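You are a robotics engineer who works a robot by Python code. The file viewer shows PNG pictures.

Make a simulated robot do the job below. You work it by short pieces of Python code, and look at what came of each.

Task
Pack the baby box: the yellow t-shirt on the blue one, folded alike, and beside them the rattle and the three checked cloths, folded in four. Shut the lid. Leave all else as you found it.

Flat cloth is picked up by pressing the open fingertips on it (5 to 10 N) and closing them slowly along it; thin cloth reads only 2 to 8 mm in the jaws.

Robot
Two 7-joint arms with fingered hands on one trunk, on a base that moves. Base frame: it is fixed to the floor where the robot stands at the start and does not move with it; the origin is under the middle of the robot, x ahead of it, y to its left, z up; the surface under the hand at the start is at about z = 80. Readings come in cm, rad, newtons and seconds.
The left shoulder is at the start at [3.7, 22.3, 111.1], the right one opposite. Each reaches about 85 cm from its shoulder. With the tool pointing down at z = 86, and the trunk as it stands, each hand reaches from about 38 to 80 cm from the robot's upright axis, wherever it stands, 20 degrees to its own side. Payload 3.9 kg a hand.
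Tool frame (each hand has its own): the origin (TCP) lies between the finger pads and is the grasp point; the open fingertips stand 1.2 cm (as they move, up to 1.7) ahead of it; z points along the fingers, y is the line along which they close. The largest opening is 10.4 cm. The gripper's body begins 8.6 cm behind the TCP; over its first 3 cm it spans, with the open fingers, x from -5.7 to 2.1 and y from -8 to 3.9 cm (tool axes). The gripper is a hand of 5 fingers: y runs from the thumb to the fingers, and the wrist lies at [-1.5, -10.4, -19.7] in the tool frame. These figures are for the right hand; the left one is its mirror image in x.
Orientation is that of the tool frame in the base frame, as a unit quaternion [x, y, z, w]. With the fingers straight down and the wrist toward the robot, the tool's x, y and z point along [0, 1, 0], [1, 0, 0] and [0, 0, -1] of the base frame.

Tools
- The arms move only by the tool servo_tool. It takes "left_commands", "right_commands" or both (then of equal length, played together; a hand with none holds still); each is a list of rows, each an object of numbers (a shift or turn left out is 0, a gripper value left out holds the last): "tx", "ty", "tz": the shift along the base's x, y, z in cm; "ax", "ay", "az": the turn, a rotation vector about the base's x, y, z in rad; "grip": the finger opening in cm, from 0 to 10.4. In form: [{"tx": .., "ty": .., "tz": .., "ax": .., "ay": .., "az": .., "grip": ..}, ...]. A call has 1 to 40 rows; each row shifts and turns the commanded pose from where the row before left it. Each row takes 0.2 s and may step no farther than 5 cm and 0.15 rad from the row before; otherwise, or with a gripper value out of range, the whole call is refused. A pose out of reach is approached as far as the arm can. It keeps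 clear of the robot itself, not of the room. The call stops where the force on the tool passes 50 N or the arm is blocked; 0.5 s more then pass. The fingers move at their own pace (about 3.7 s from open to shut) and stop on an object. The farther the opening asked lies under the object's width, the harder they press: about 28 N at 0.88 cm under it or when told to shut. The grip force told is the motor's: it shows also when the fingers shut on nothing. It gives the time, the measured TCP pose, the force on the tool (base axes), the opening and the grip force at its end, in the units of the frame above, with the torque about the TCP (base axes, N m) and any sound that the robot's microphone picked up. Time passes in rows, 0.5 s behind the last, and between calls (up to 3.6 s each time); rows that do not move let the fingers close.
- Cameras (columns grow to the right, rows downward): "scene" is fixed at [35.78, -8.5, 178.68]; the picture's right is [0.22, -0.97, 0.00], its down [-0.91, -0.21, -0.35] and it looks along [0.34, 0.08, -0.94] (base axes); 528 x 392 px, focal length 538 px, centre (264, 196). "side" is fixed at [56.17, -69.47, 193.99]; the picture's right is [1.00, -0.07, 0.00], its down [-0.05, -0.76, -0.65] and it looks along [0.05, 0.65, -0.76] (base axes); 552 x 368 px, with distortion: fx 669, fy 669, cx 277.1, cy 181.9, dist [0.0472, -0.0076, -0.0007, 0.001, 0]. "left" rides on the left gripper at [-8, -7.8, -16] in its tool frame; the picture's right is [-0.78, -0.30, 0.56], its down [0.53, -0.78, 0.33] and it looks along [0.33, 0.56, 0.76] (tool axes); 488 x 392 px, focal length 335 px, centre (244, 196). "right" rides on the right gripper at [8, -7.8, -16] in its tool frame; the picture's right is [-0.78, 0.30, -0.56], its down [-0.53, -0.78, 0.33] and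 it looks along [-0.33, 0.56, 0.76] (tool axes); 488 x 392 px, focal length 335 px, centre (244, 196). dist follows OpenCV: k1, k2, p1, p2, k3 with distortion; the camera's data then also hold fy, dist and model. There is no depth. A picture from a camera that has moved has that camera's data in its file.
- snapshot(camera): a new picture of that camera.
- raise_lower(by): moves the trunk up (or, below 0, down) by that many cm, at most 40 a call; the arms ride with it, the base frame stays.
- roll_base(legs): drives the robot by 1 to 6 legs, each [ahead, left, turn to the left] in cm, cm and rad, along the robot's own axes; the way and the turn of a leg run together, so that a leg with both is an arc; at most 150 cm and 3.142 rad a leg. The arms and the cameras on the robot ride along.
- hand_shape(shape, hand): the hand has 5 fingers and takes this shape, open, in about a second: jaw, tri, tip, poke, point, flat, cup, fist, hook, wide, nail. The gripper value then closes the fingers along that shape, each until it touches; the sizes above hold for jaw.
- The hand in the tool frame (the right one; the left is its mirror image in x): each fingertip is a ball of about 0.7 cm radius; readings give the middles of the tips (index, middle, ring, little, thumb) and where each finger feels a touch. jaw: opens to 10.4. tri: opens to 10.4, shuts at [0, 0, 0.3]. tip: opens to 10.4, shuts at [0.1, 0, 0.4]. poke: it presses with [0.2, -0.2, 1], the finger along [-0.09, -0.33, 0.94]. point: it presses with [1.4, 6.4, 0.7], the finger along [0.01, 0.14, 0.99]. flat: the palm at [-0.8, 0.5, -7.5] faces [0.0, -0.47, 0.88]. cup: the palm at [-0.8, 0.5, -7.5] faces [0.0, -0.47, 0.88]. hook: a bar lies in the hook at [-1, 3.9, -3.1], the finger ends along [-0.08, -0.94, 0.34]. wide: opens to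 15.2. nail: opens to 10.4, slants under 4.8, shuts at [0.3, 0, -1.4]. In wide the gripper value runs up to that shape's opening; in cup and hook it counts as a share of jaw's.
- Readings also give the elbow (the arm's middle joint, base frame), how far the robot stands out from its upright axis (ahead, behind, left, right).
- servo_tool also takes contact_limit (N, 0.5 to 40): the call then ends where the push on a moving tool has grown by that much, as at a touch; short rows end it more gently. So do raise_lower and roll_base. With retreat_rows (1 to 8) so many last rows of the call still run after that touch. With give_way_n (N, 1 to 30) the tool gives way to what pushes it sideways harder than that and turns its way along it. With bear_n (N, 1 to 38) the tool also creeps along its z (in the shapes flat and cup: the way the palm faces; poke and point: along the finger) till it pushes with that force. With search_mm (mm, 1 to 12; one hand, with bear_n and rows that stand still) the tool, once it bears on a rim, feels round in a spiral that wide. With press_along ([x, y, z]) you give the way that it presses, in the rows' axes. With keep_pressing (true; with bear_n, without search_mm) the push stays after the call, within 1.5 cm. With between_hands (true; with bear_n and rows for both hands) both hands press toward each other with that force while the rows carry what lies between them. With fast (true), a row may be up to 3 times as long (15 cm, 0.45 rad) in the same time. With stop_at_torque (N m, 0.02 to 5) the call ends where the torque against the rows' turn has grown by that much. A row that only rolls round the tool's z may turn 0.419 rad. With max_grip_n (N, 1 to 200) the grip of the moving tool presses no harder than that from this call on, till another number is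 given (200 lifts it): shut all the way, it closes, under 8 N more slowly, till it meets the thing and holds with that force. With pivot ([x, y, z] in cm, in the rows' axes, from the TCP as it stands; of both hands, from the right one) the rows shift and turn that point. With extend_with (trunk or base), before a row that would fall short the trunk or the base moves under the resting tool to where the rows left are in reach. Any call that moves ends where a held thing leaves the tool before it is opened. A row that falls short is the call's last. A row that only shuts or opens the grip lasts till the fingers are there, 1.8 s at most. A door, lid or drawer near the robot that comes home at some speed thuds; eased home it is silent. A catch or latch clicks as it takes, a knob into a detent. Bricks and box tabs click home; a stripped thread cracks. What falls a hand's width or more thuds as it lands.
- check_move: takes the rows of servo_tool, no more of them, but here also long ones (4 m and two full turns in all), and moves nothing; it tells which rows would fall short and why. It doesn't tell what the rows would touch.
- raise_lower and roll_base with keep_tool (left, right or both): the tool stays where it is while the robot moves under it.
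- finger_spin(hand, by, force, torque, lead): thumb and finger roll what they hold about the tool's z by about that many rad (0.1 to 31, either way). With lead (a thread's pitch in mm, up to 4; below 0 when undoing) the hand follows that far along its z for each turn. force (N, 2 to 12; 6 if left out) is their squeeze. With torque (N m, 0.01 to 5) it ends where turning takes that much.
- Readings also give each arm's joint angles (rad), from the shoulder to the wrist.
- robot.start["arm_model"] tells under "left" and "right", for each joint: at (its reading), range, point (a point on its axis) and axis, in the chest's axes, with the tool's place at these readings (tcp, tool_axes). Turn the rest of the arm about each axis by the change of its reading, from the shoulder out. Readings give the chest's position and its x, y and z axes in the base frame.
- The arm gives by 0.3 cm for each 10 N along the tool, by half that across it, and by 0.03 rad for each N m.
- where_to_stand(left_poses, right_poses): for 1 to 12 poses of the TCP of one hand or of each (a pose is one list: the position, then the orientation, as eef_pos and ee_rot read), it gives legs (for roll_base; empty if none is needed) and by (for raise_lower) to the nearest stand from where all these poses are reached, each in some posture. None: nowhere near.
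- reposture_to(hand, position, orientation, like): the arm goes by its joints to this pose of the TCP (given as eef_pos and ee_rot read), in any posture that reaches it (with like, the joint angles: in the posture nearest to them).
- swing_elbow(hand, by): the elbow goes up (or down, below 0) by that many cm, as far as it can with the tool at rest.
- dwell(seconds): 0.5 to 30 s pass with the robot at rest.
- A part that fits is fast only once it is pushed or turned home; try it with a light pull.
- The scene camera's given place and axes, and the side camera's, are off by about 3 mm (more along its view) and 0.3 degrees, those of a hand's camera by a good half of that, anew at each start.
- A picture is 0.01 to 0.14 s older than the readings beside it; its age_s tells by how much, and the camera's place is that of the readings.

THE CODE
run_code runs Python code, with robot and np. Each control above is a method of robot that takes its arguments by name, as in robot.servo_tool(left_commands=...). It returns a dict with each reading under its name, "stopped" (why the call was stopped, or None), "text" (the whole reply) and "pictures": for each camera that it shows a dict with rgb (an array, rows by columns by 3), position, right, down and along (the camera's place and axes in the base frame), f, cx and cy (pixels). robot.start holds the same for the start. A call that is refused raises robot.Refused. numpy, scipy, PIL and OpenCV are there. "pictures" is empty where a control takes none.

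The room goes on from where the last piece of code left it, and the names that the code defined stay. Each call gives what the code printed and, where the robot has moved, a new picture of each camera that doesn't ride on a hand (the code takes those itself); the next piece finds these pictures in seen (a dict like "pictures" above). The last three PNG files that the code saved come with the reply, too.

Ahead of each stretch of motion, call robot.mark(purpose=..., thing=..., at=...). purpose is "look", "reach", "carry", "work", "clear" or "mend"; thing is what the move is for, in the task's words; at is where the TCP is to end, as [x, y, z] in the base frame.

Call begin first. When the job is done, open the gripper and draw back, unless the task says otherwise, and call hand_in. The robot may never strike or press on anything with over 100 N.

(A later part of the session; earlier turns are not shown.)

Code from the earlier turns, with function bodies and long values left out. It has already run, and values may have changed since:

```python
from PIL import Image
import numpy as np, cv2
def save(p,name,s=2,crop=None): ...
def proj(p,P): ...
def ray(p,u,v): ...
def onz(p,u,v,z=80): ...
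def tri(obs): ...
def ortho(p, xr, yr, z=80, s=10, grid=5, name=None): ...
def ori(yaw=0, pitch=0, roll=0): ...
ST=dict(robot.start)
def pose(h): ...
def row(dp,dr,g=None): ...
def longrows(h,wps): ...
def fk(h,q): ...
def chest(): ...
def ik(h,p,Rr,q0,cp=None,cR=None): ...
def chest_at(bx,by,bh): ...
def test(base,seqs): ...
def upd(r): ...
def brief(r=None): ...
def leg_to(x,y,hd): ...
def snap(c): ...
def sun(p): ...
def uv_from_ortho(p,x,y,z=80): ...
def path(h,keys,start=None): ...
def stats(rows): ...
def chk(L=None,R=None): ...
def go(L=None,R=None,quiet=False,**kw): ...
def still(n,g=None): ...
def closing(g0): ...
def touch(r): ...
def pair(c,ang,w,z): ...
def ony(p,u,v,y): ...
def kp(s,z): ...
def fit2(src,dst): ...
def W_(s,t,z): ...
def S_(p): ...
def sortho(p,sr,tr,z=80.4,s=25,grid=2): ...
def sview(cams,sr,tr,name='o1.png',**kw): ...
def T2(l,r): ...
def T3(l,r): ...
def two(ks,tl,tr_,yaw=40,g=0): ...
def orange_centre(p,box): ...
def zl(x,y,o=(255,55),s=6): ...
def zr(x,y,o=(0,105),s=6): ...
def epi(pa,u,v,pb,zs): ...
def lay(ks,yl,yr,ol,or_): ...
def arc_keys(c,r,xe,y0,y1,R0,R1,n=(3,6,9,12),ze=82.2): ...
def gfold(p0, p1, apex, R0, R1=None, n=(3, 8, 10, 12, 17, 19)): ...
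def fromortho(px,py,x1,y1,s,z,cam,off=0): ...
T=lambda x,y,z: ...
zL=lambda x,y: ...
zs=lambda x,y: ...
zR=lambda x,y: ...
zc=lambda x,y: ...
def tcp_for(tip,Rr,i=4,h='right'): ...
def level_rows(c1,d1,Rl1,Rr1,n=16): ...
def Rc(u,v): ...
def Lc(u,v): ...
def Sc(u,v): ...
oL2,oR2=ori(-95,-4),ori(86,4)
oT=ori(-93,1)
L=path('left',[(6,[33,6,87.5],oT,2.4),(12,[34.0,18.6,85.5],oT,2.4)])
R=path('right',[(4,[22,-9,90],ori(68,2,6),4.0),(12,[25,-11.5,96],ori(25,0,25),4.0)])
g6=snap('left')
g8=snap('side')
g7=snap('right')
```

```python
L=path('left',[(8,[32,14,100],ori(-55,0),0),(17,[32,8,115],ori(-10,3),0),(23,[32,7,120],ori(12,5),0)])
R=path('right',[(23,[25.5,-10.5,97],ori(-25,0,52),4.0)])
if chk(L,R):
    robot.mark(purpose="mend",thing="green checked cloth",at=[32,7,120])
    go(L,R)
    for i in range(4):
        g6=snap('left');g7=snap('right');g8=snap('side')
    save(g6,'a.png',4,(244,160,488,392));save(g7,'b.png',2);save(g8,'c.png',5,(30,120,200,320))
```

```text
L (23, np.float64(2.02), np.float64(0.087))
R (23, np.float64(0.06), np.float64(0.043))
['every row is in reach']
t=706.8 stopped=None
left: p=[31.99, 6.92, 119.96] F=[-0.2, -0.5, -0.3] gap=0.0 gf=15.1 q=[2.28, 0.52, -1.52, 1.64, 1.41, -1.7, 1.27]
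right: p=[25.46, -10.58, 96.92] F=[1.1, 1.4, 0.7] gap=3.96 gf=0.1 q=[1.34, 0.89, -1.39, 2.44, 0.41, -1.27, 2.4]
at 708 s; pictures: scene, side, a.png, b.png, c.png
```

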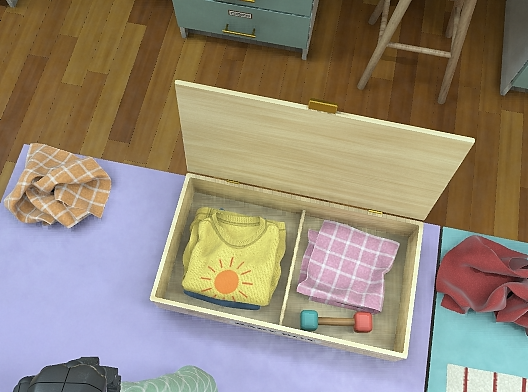

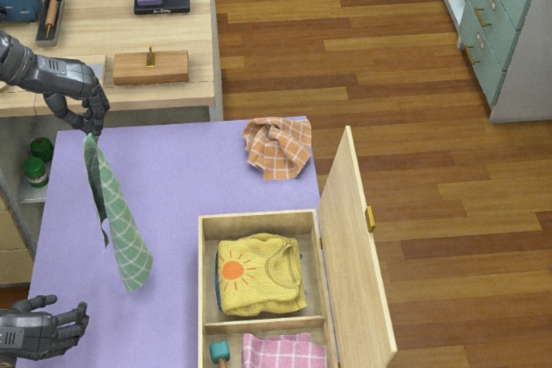

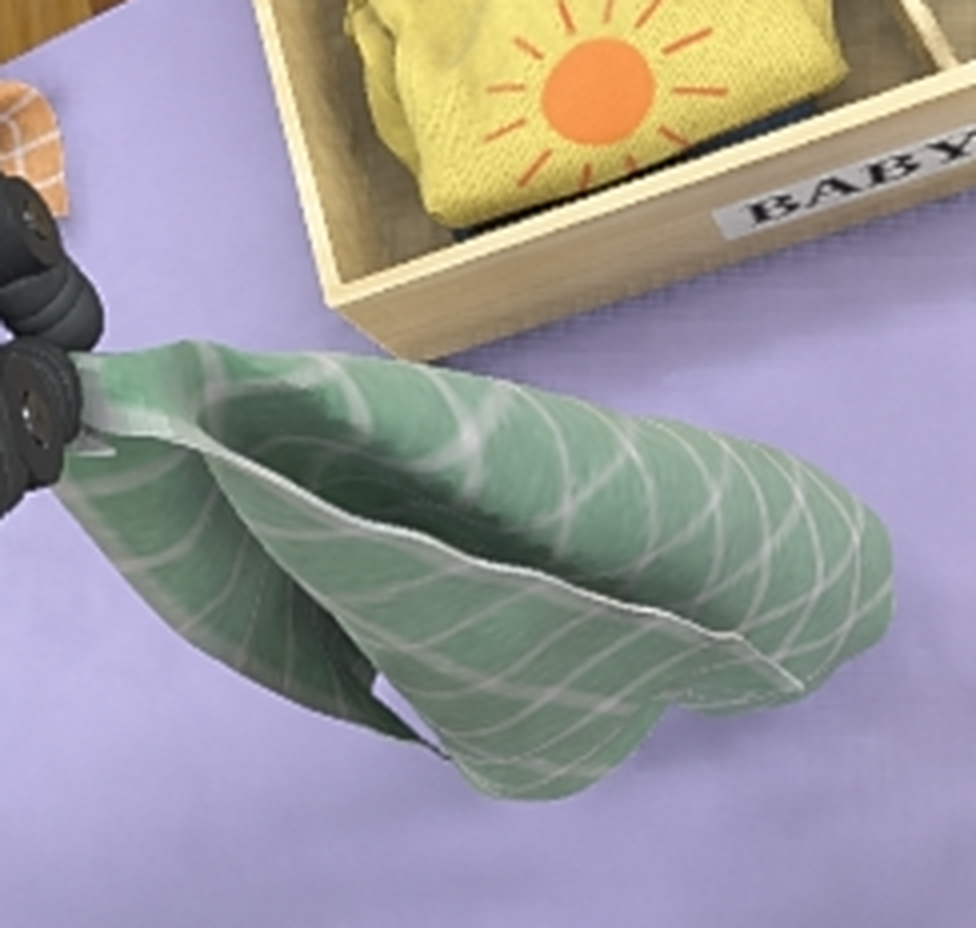

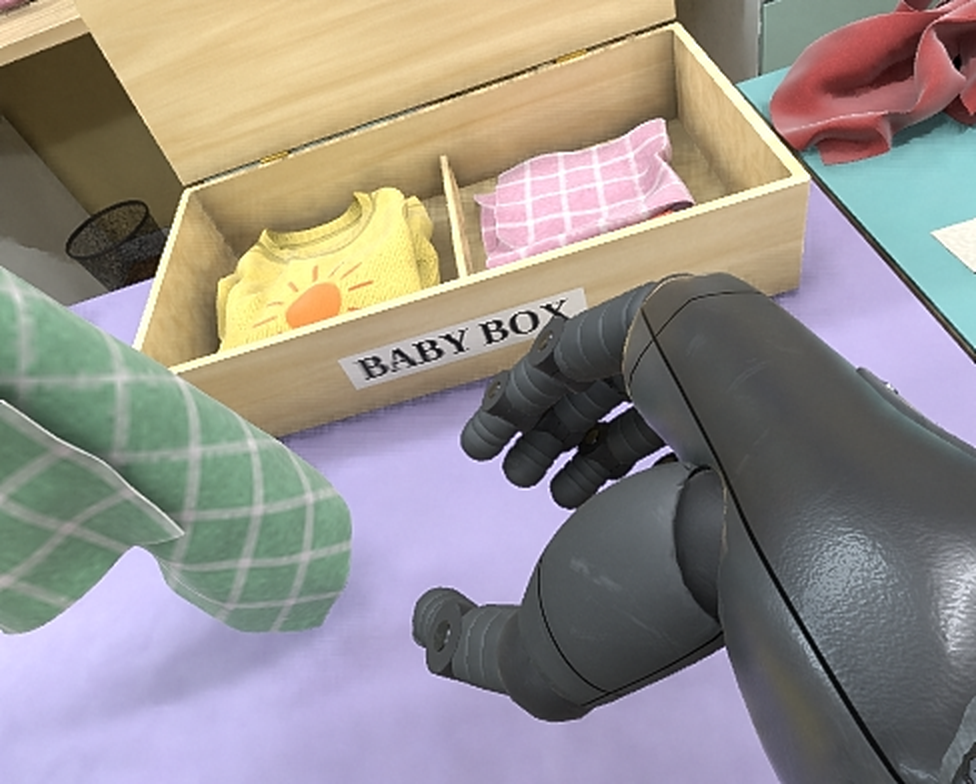

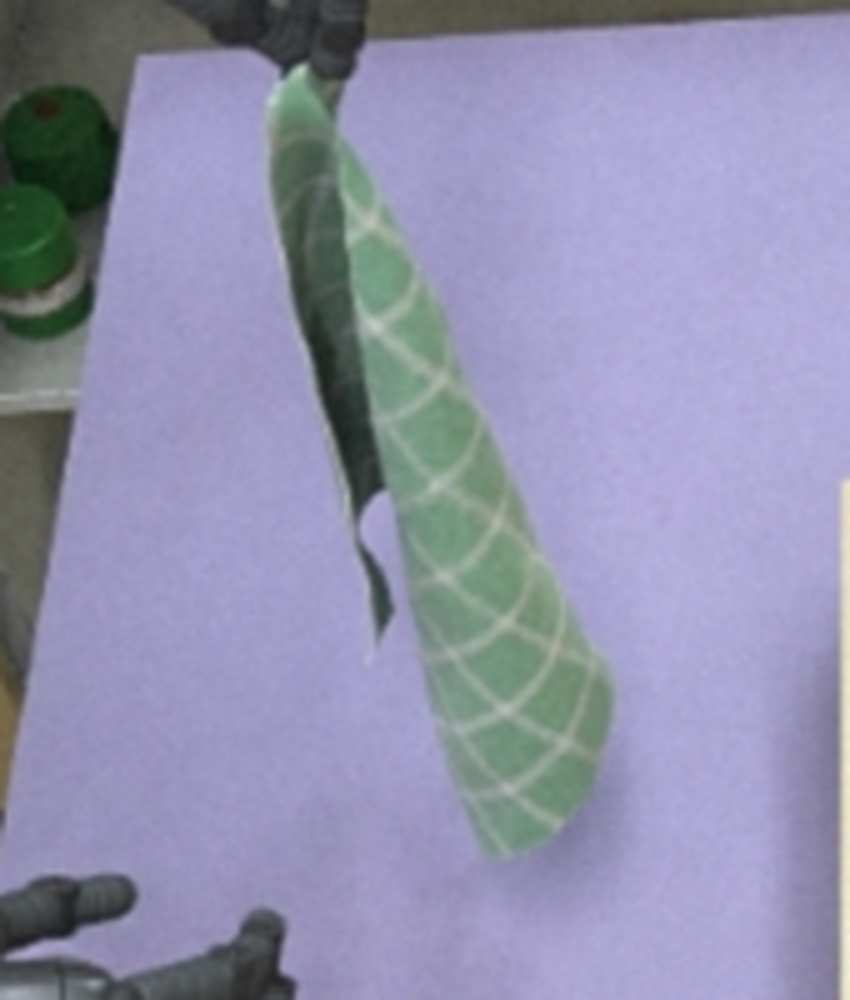

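```python
def Lc(u,v): return (g6,244+u/4,160+v/4)
def Rc(u,v): return (g7,u/2,v/2)
def Sc(u,v): return (g8,30+u/5,120+v/5)
pts={'corner':[Lc(805,688),Rc(183,537),Sc(370,662)],
'up1':[Lc(742,637),Rc(128,490)],
'bot':[Rc(135,548),Sc(392,610)],
'body1':[Rc(190,510),Sc(445,577)],
'body1b':[Rc(190,455),Sc(435,487)],
'body2':[Rc(255,505),Sc(510,625)],
'body3':[Rc(187,570),Sc(455,660)],
'bodylow':[Rc(275,630),Sc(505,858)],
}
for k,v in pts.items():
    X,e=tri(v);print(k,np.round(X,1),e)
print(ST['left_fingertips'],ST.get('left_touch'))
save(g7,'a.png',5,(0,170,200,330));save(g6,'b.png',8,(210,210,330,300))
```

```text
corner [29.8  1.6 93.9] [array([-0.8,  0.4]), array([-0.3, -0.9]), array([-0.2,  0.6])]
up1 [30.7  2.3 96.3] [array([-0.6,  1.4]), array([ 1.5, -1.6])]
bot [30.3  4.3 93.3] [array([-1.2,  0. ]), array([0.1, 0.5])]
body1 [32.3  4.2 93.1] [array([-19.1,  -1. ]), array([0.8, 8.1])]
body1b [32.7  3.5 96.8] [array([-41.7,  -4.5]), array([ 1.4, 16.6])]
body2 [34.1  3.3 90.3] [array([-21. ,  -2.6]), array([-0.1, 10.2])]
body3 [31.6  5.3 88.8] [array([-0.3, -0. ]), array([0. , 0.1])]
bodylow [32.   4.3 79.1] [array([14.1,  0.4]), array([ 0.1, -7.9])]
[[-0.72, 0.97, 0.49], [1.01, 0.35, 0.13], [2.78, 0.15, 0.01], [4.24, 0.25, -1.16], [0.06, -0.02, -0.02]] [[-0.98, 0.92, 1.06], [0.67, 0.73, 1.06], None, None, None]
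at 708 s; pictures: a.png, b.png
```

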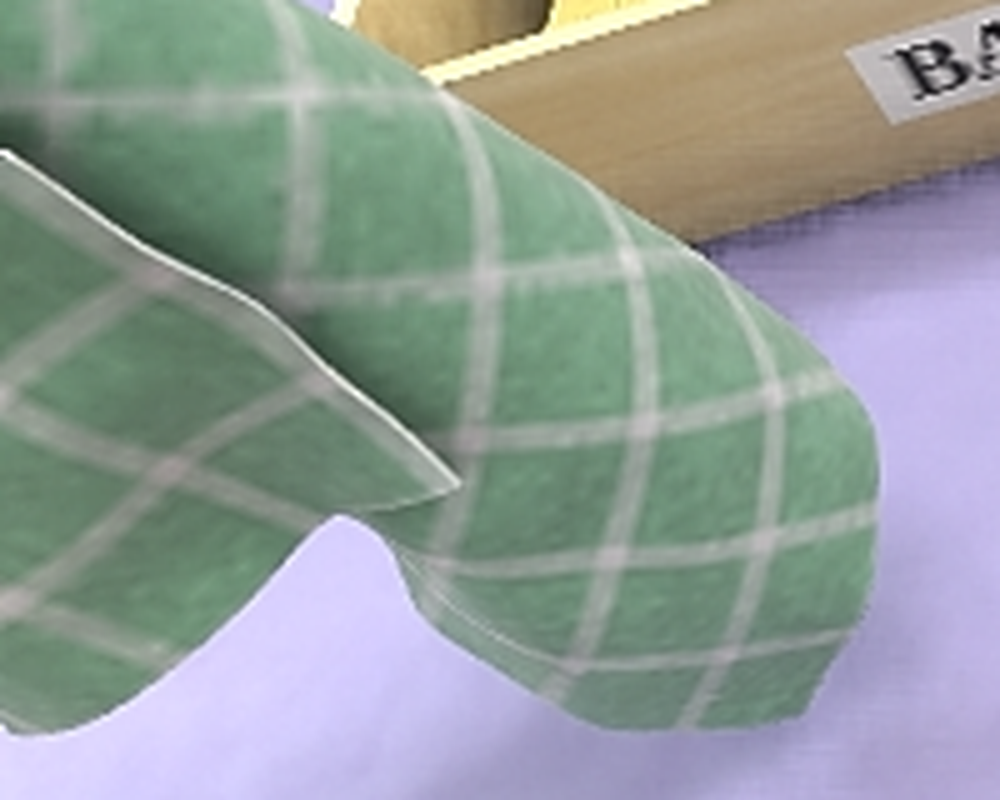

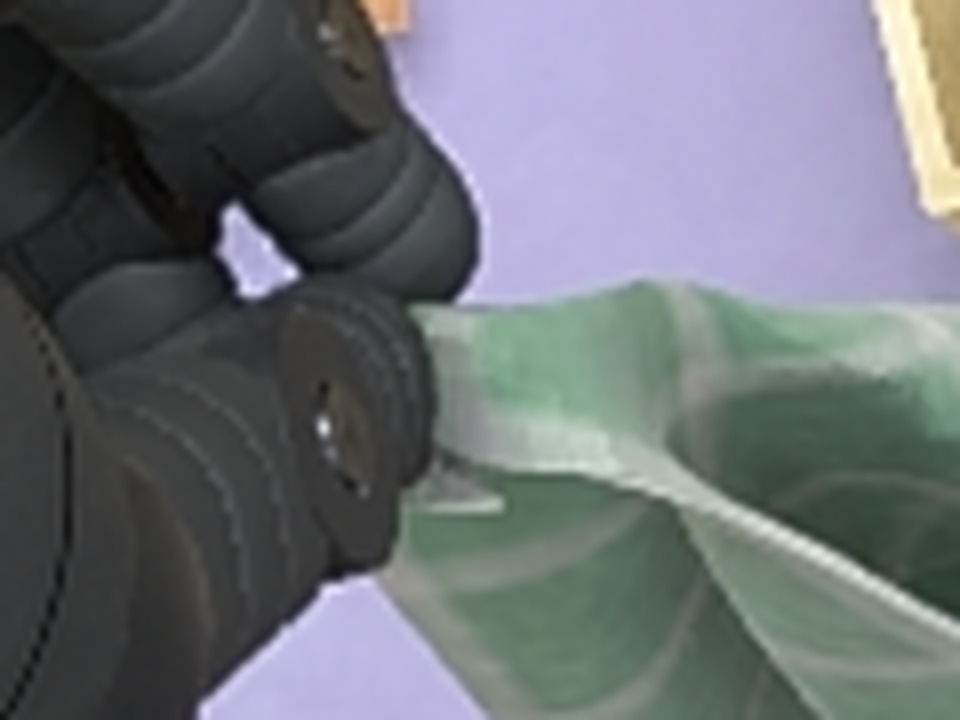

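```python
oRg=ori(-24,0,58)
def tcp_idx(tip): return np.array(tip,float)-oRg.apply([0.66,2.3,0.46])
R=path('right',[(6,tcp_idx([30.8,-2.2,97.0]),oRg,3.0),(10,tcp_idx([31.4,1.3,95.8]),oRg,3.0),(13,tcp_idx([31.7,3.2,95.3]),oRg,3.0)])
if chk(None,R):
    robot.mark(purpose="mend",thing="green checked cloth",at=[30.4,3.2,95])
    go(None,R)
    g6=snap('left');g7=snap('right');g8=snap('side')
    save(g6,'a.png',4,(244,160,488,392));save(g7,'b.png',4,(100,160,340,380));save(g8,'c.png',6,(40,180,200,320))
```

```text
R (13, np.float64(1.85), np.float64(0.018))
['every row is in reach']
t=711.6 stopped=None
left: p=[32.01, 7.06, 119.91] F=[-0.3, -0.5, -0.1] gap=0.0 gf=14.6 q=[2.29, 0.51, -1.51, 1.64, 1.42, -1.71, 1.26]
right: p=[29.36, 3.49, 94.94] F=[0.6, 1.2, 0.6] gap=2.77 gf=0.1 q=[1.3, 0.42, -1.45, 2.13, 0.18, -1.35, 2.5]
at 712 s; pictures: scene, side, a.png, b.png, c.png
```

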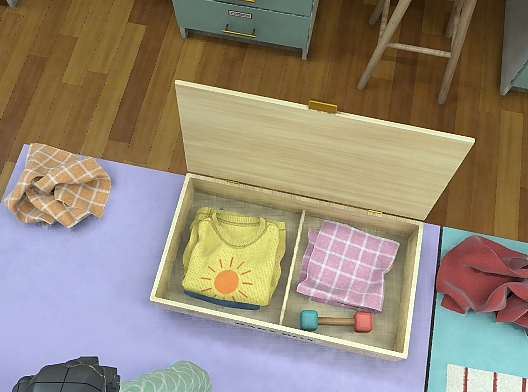

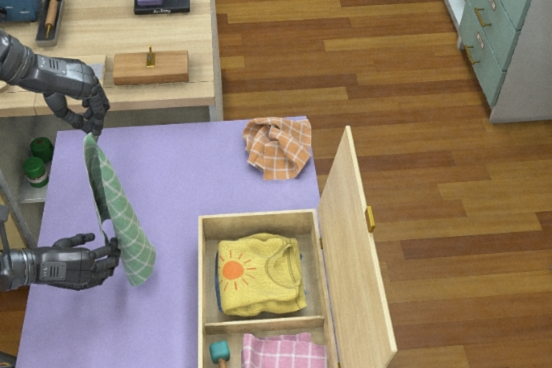

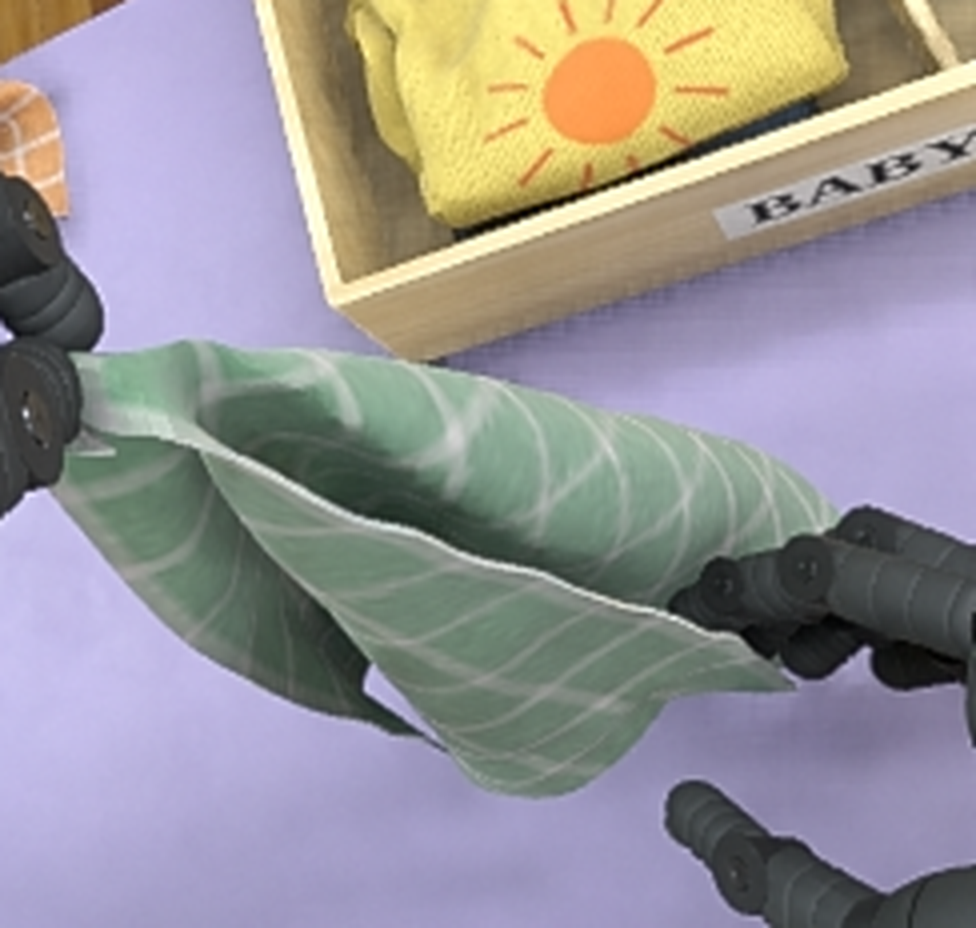

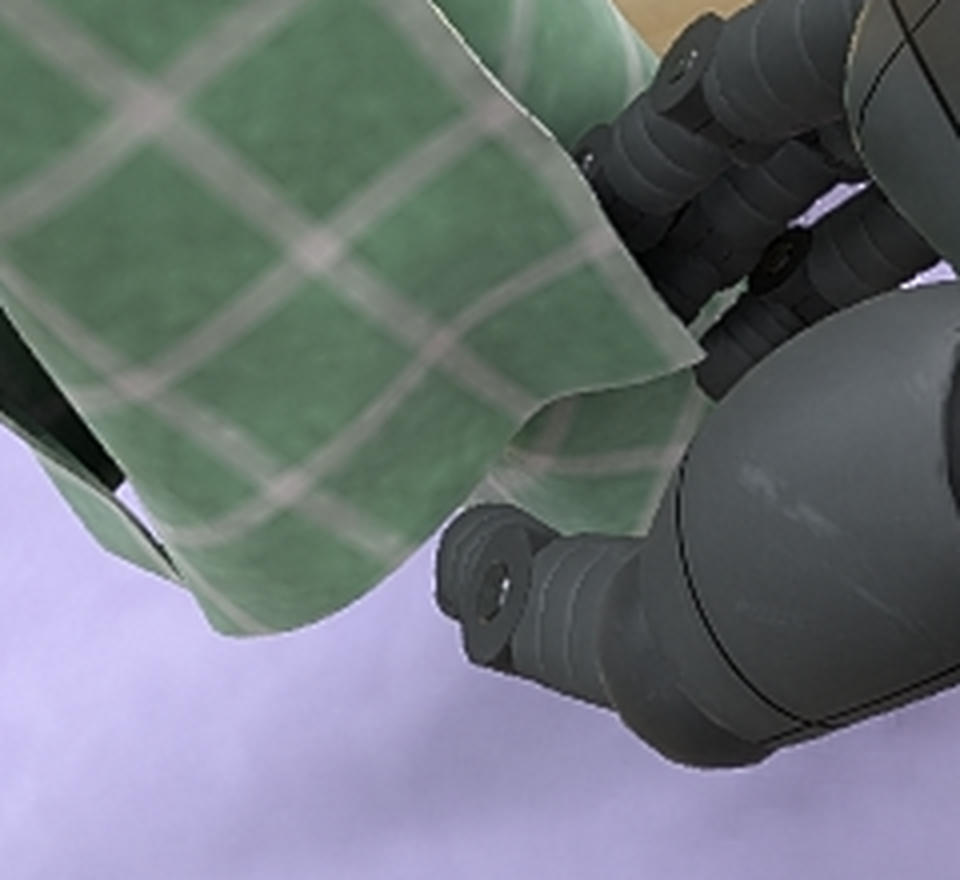

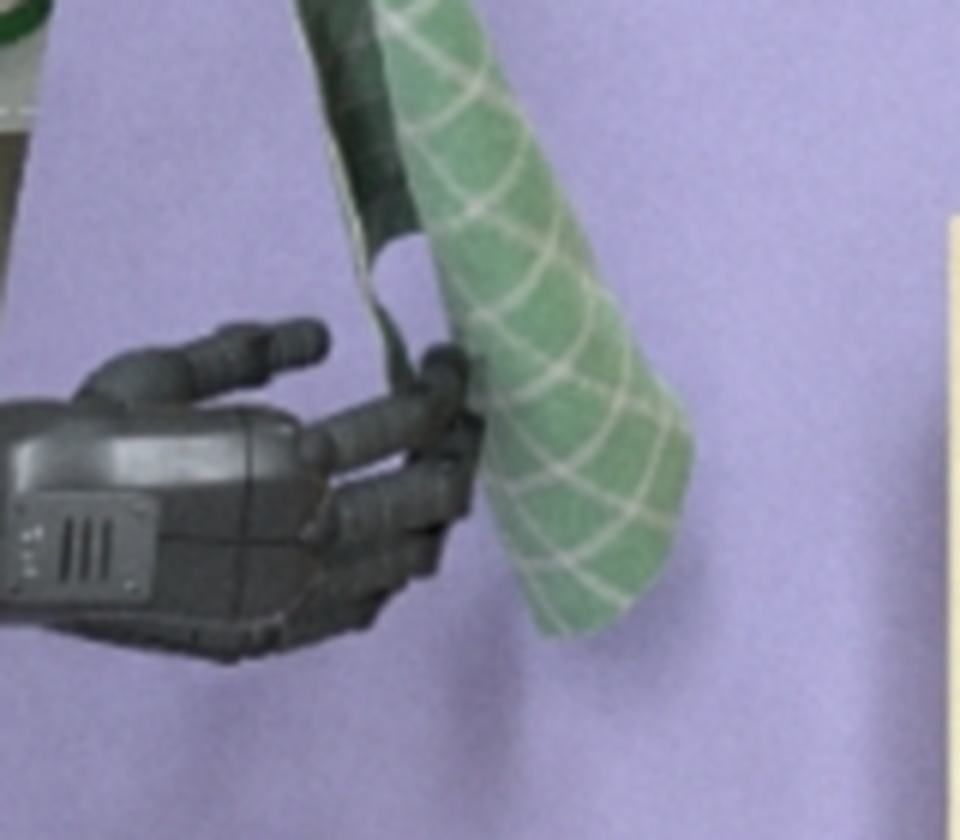

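```python
def Rc(u,v): return (g7,100+u/4,160+v/4)
p,Rr=pose('right')
X,e=tri([Lc(796,687),Rc(705,357)]);ct=Rr.inv().apply(X-p);print(np.round(X,1),e,np.round(ct,1))
X2,e=tri([Lc(735,635),Rc(612,228)]);print(np.round(Rr.inv().apply(X2-p),1),e)
p1=p+Rr.apply([0.1,0.9,0.1])
go(None,path('right',[(3,p1,Rr,1.6)])+closing(1.9),max_grip_n=15)
go(None,path('right',[(4,p1+np.array([-0.3,-3.5,2.2]),ori(-20,0,52),0)]))
g6=snap('left');g7=snap('right');g8=snap('side')
save(g7,'b.png',3,(40,120,340,390));save(g8,'c.png',5,(30,120,200,320))
```

```text
[29.9  1.6 93.9] [array([ 2.4, -0.8]), array([-3.6,  1.3])] [-1.7  1.3 -0.8]
[ 0.6  2.1 -1. ] [array([ 2.8, -1. ]), array([-4.4,  1.7])]
t=715.3 stopped=None
left: p=[32.0, 7.05, 119.92] F=[-0.2, -0.5, -0.3] gap=0.0 gf=14.5 q=[2.29, 0.51, -1.51, 1.64, 1.42, -1.71, 1.26]
right: p=[30.17, 3.23, 94.98] F=[0.6, 1.4, 0.8] gap=0.0 gf=14.7 q=[1.3, 0.42, -1.44, 2.11, 0.19, -1.33, 2.49]
t=716.8 stopped=None
left: p=[31.99, 7.03, 119.93] F=[-0.1, -0.5, -0.1] gap=0.0 gf=15.0 q=[2.29, 0.51, -1.51, 1.63, 1.42, -1.71, 1.26]
right: p=[29.87, -0.23, 97.24] F=[0.7, 0.8, 0.9] gap=0.0 gf=15.5 q=[1.41, 0.55, -1.4, 2.17, 0.43, -1.28, 2.35]
at 718 s; pictures: scene, side, b.png, c.png
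```

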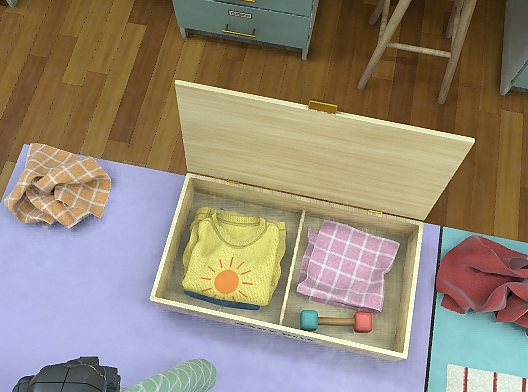

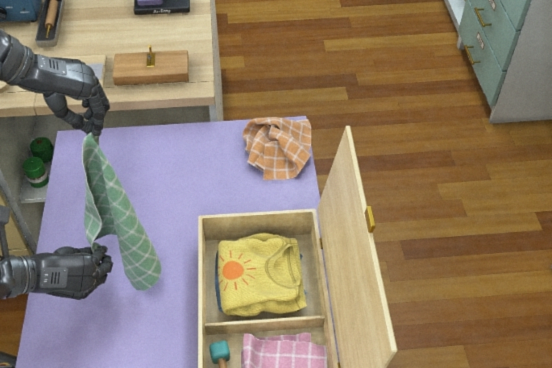

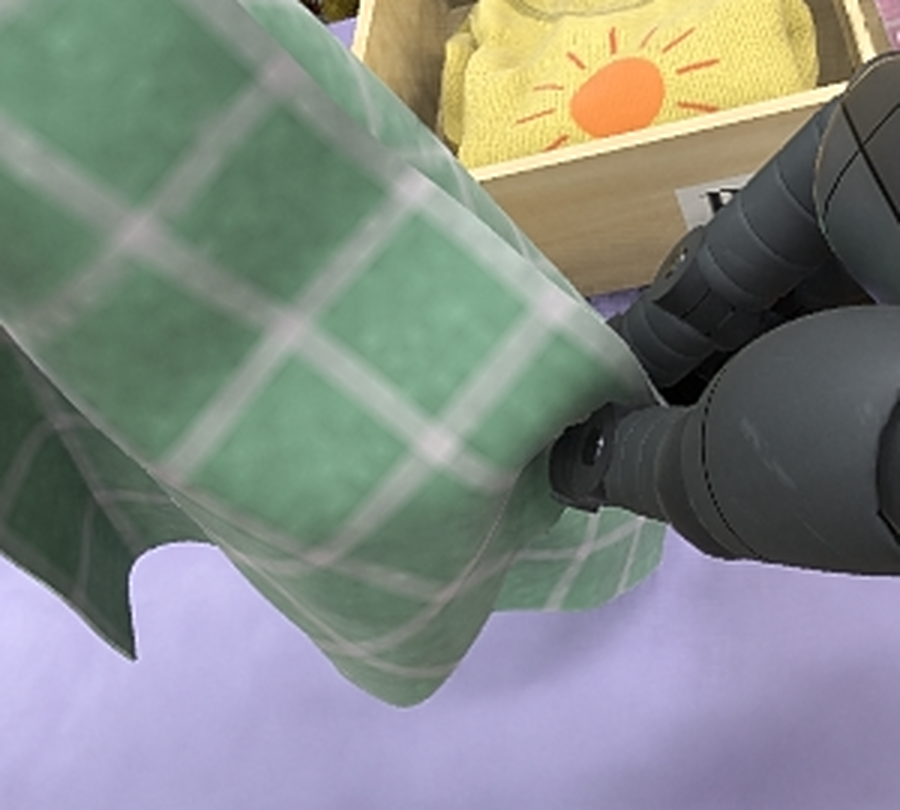

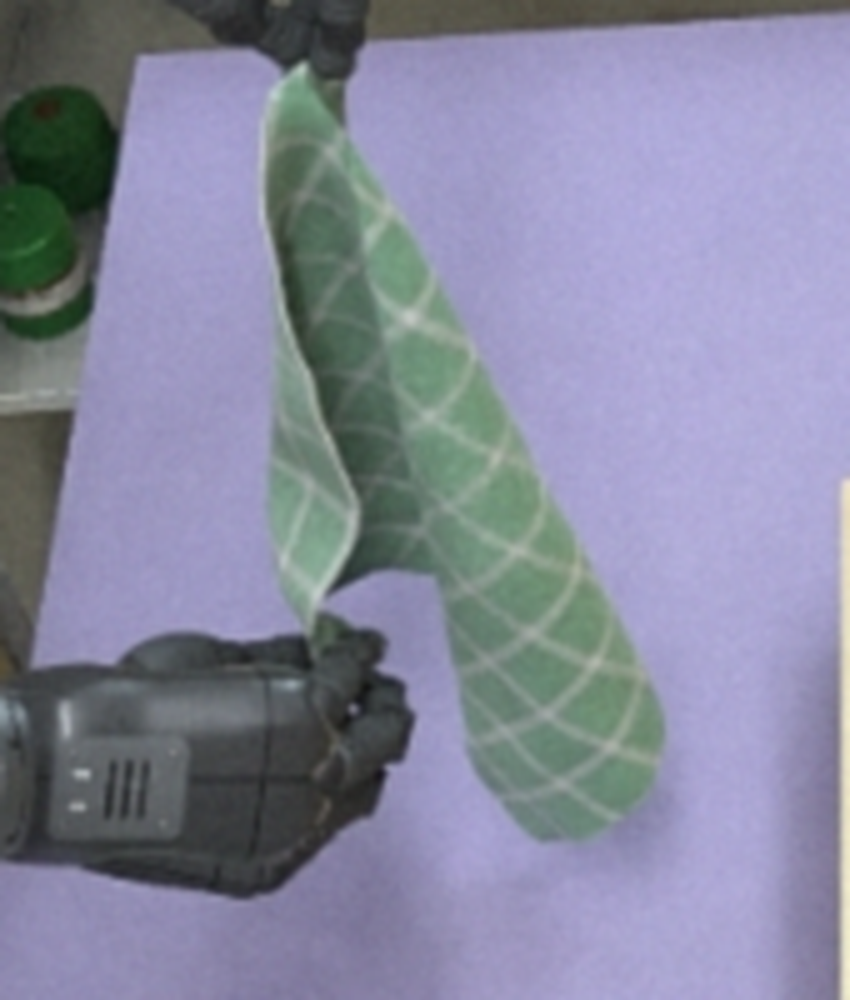

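```python
L,R=level_rows([35,5.5,113],24.8,ori(-10,0,0),ori(8,0,0),18)
if chk(L,R):
    robot.mark(purpose="mend",thing="green checked cloth",at=[35,-6.9,113])
    go(L,R)
    for i in range(2): g6=snap('left');g7=snap('right');g8=snap('side')
    save(g6,'a.png',2);save(g7,'b.png',2);save(g8,'c.png',4,(20,80,240,350))
```

```text
L (18, np.float64(1.01), np.float64(0.027))
R (18, np.float64(1.32), np.float64(0.071))
['every row is in reach']
t=724.1 stopped=None
left: p=[35.08, 17.86, 112.98] F=[-0.1, -0.4, -0.1] gap=0.0 gf=15.2 q=[2.09, 0.85, -1.47, 1.64, 1.5, -1.45, 0.65]
right: p=[35.05, -6.82, 112.97] F=[1.1, 1.3, 0.3] gap=0.0 gf=15.1 q=[2.05, 0.36, -1.4, 1.52, 1.36, -1.56, 1.02]
at 725 s; pictures: scene, side, a.png, b.png, c.png
```

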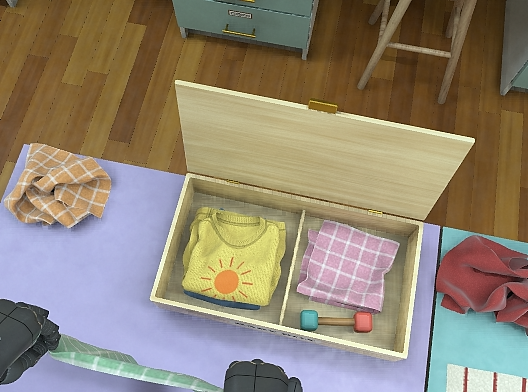

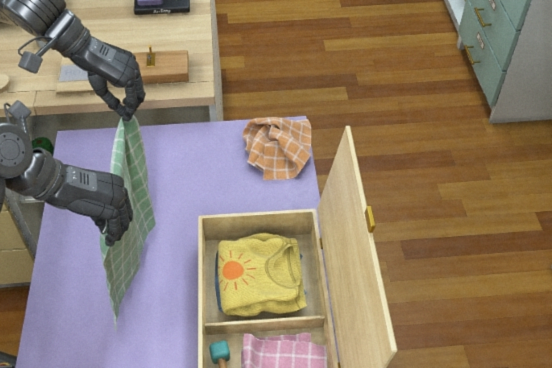

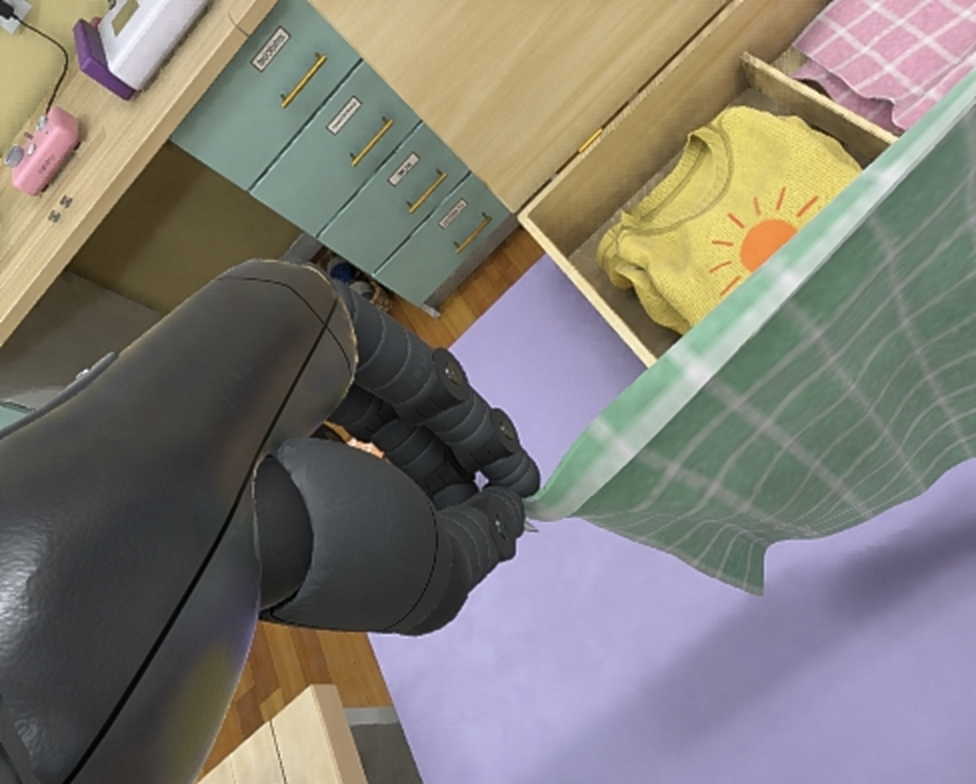

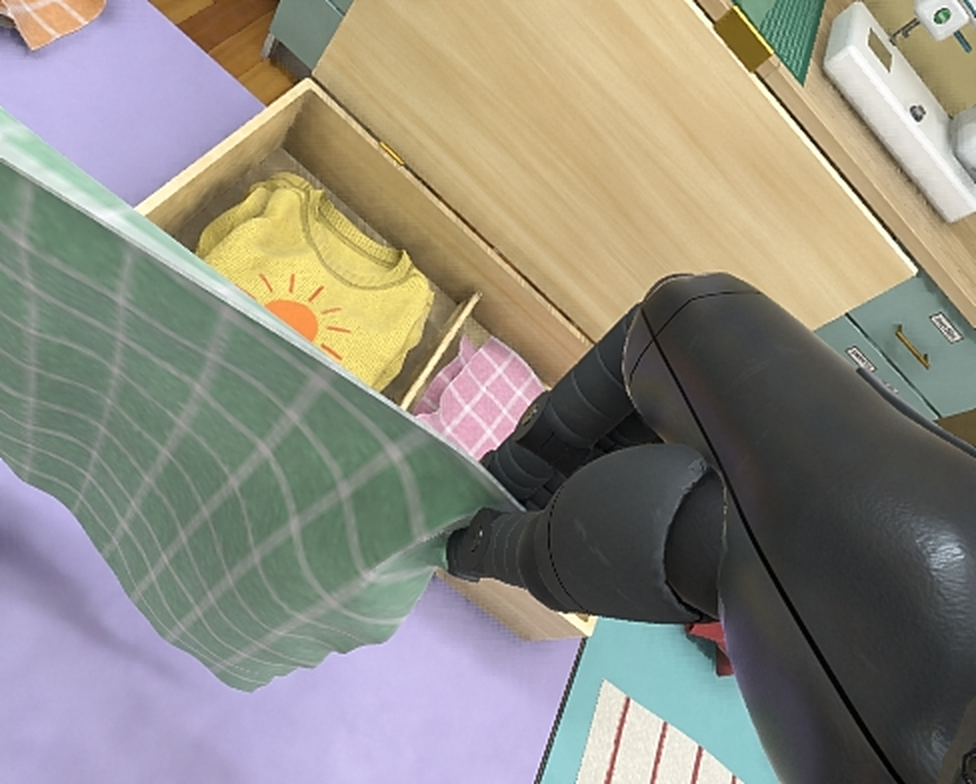

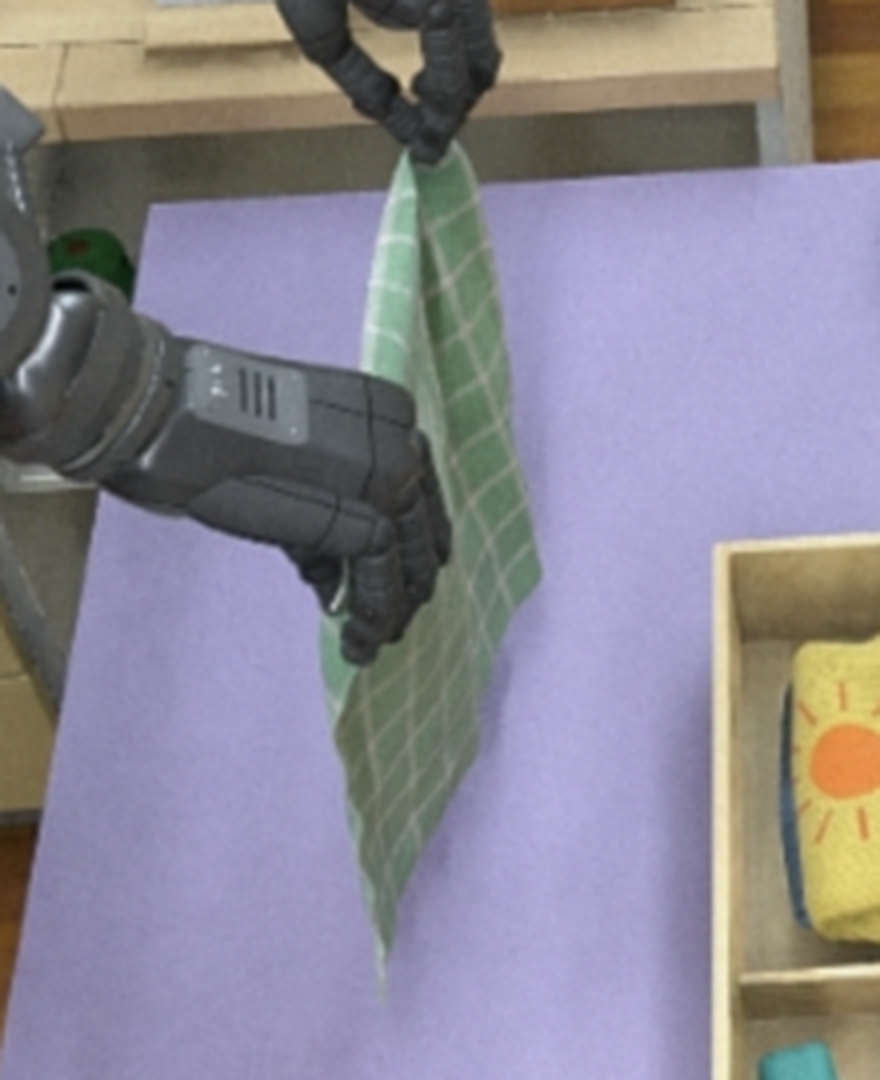

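```python
ol,or_=ori(-10,-10,0),ori(8,22,0)
L=path('left',[(8,[39.6,18.1,110.8],ol,0)]);R=path('right',[(8,[41.5,-7.1,110.8],or_,0)])
if chk(L,R):
    robot.mark(purpose="work",thing="green checked cloth",at=[18.5,-7.1,93.5])
    go(L,R)
    for i in range(2): g6=snap('left');g7=snap('right');g8=snap('side');g9=snap('scene')
    save(g6,'a.png',2);save(g7,'b.png',2);save(g8,'c.png',4,(40,80,240,360))
```

```text
L (8, np.float64(0.63), np.float64(0.021))
R (8, np.float64(0.85), np.float64(0.049))
['every row is in reach']
t=726.7 stopped=None
left: p=[39.56, 18.06, 110.79] F=[-0.1, -1.4, 0.4] gap=0.0 gf=14.6 q=[2.03, 0.68, -1.49, 1.3, 1.56, -1.51, 0.46]
right: p=[41.53, -7.17, 110.77] F=[0.4, 1.7, 0.5] gap=0.0 gf=14.9 q=[1.96, 0.44, -1.5, 1.68, 0.92, -1.3, 1.2]
at 729 s; pictures: scene, side, a.png, b.png, c.png
```

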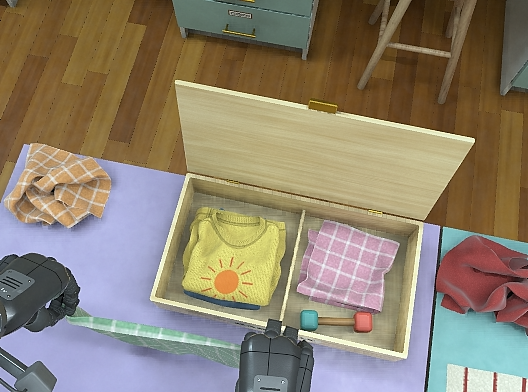

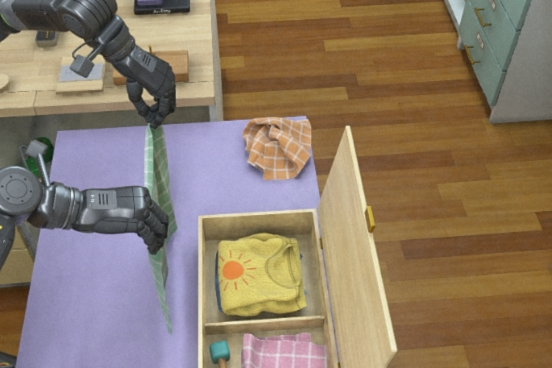

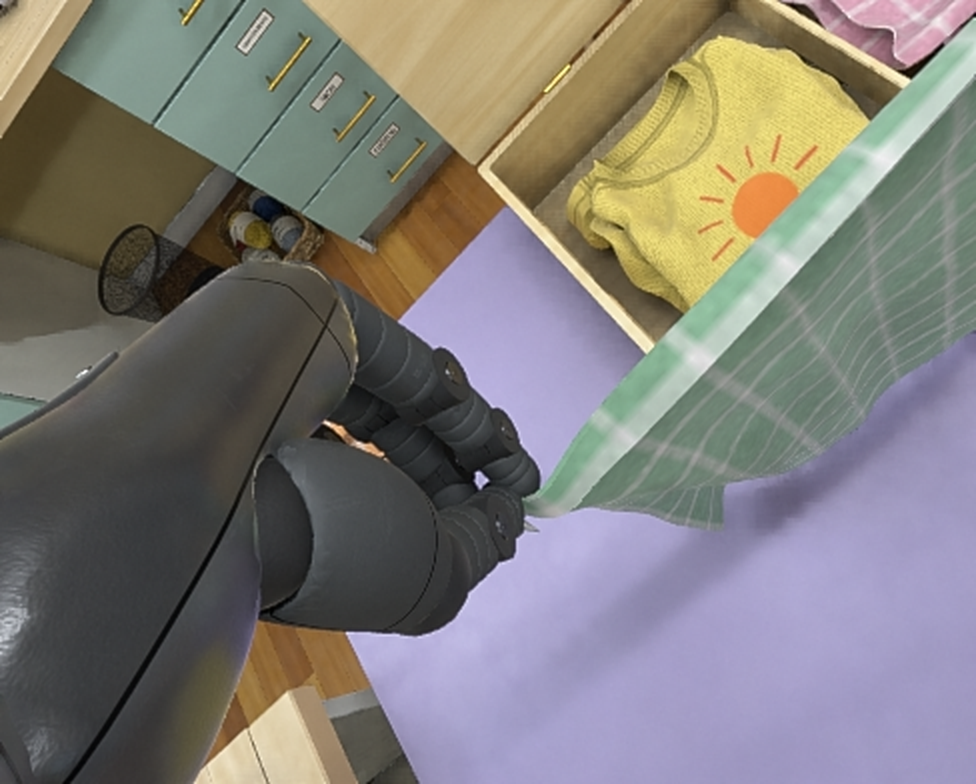

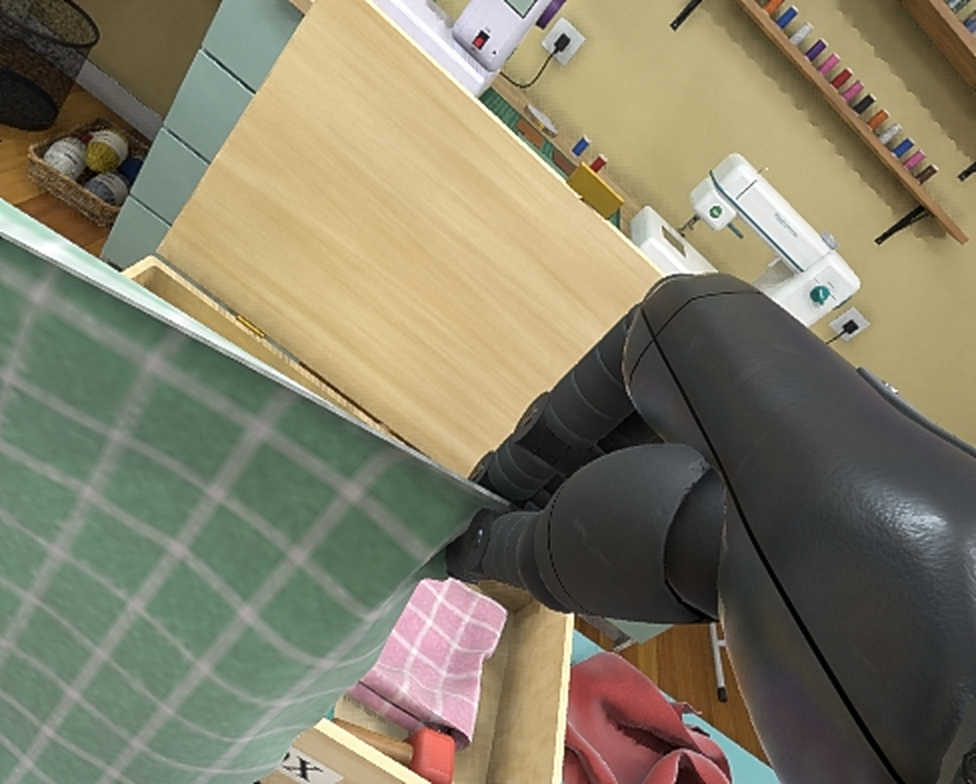

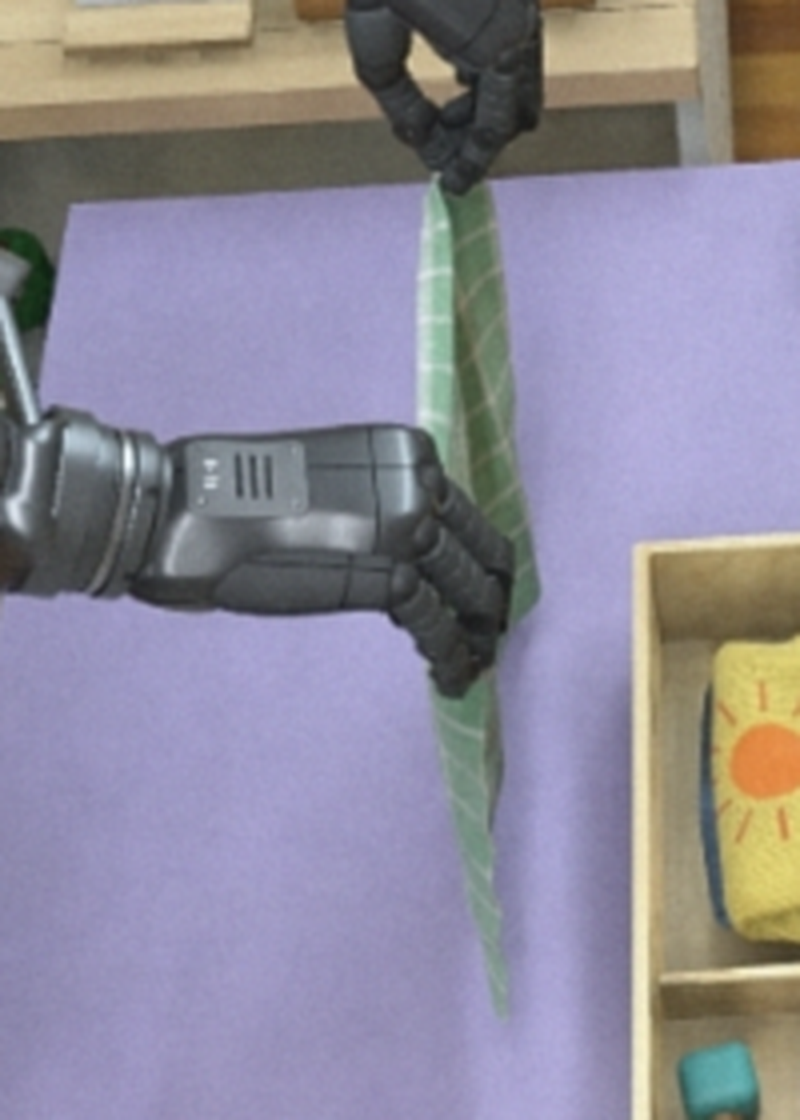

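```python
olf,orf=ori(-10,-3,0),ori(8,5,0)
L=path('left',[(3,[39.2,18.05,108.4],ol,0),(6,[36,18.05,106.3],ol,0),(12,[25.5,18.05,101],ol,0),(16,[19.5,18.05,96],olf,0),(19,[18.6,18.05,93.3],olf,0)])
R=path('right',[(3,[40.5,-7.1,108.4],or_,0),(6,[36.8,-7.1,106.3],or_,0),(12,[25.7,-7.1,101],ori(8,14),0),(16,[19.6,-7.1,96],orf,0),(19,[18.6,-7.1,93.3],orf,0)])
if chk(L,R):
    go(L,R)
    g6=snap('left');g7=snap('right');g8=snap('side')
    ortho(g6,(14,42),(-16,22),80.2,24,2,'a.png');ortho(g7,(14,42),(-16,22),80.2,24,2,'b.png');ortho(g8,(12,42),(-16,26),80.2,22,2,'c.png')
```

```text
L (19, np.float64(2.25), np.float64(0.031))
R (19, np.float64(2.26), np.float64(0.039))
['every row is in reach']
t=733.2 stopped=None
left: p=[18.49, 18.11, 93.37] F=[-0.1, -0.9, 0.2] gap=0.0 gf=15.3 q=[1.81, 1.26, -1.62, 2.45, 1.16, -1.3, 1.08]
right: p=[18.57, -7.07, 93.32] F=[1.3, 1.6, 0.3] gap=0.0 gf=14.9 q=[1.76, 0.45, -1.62, 2.38, 0.9, -1.66, 1.77]
at 733 s; pictures: scene, side, a.png, b.png, c.png
```

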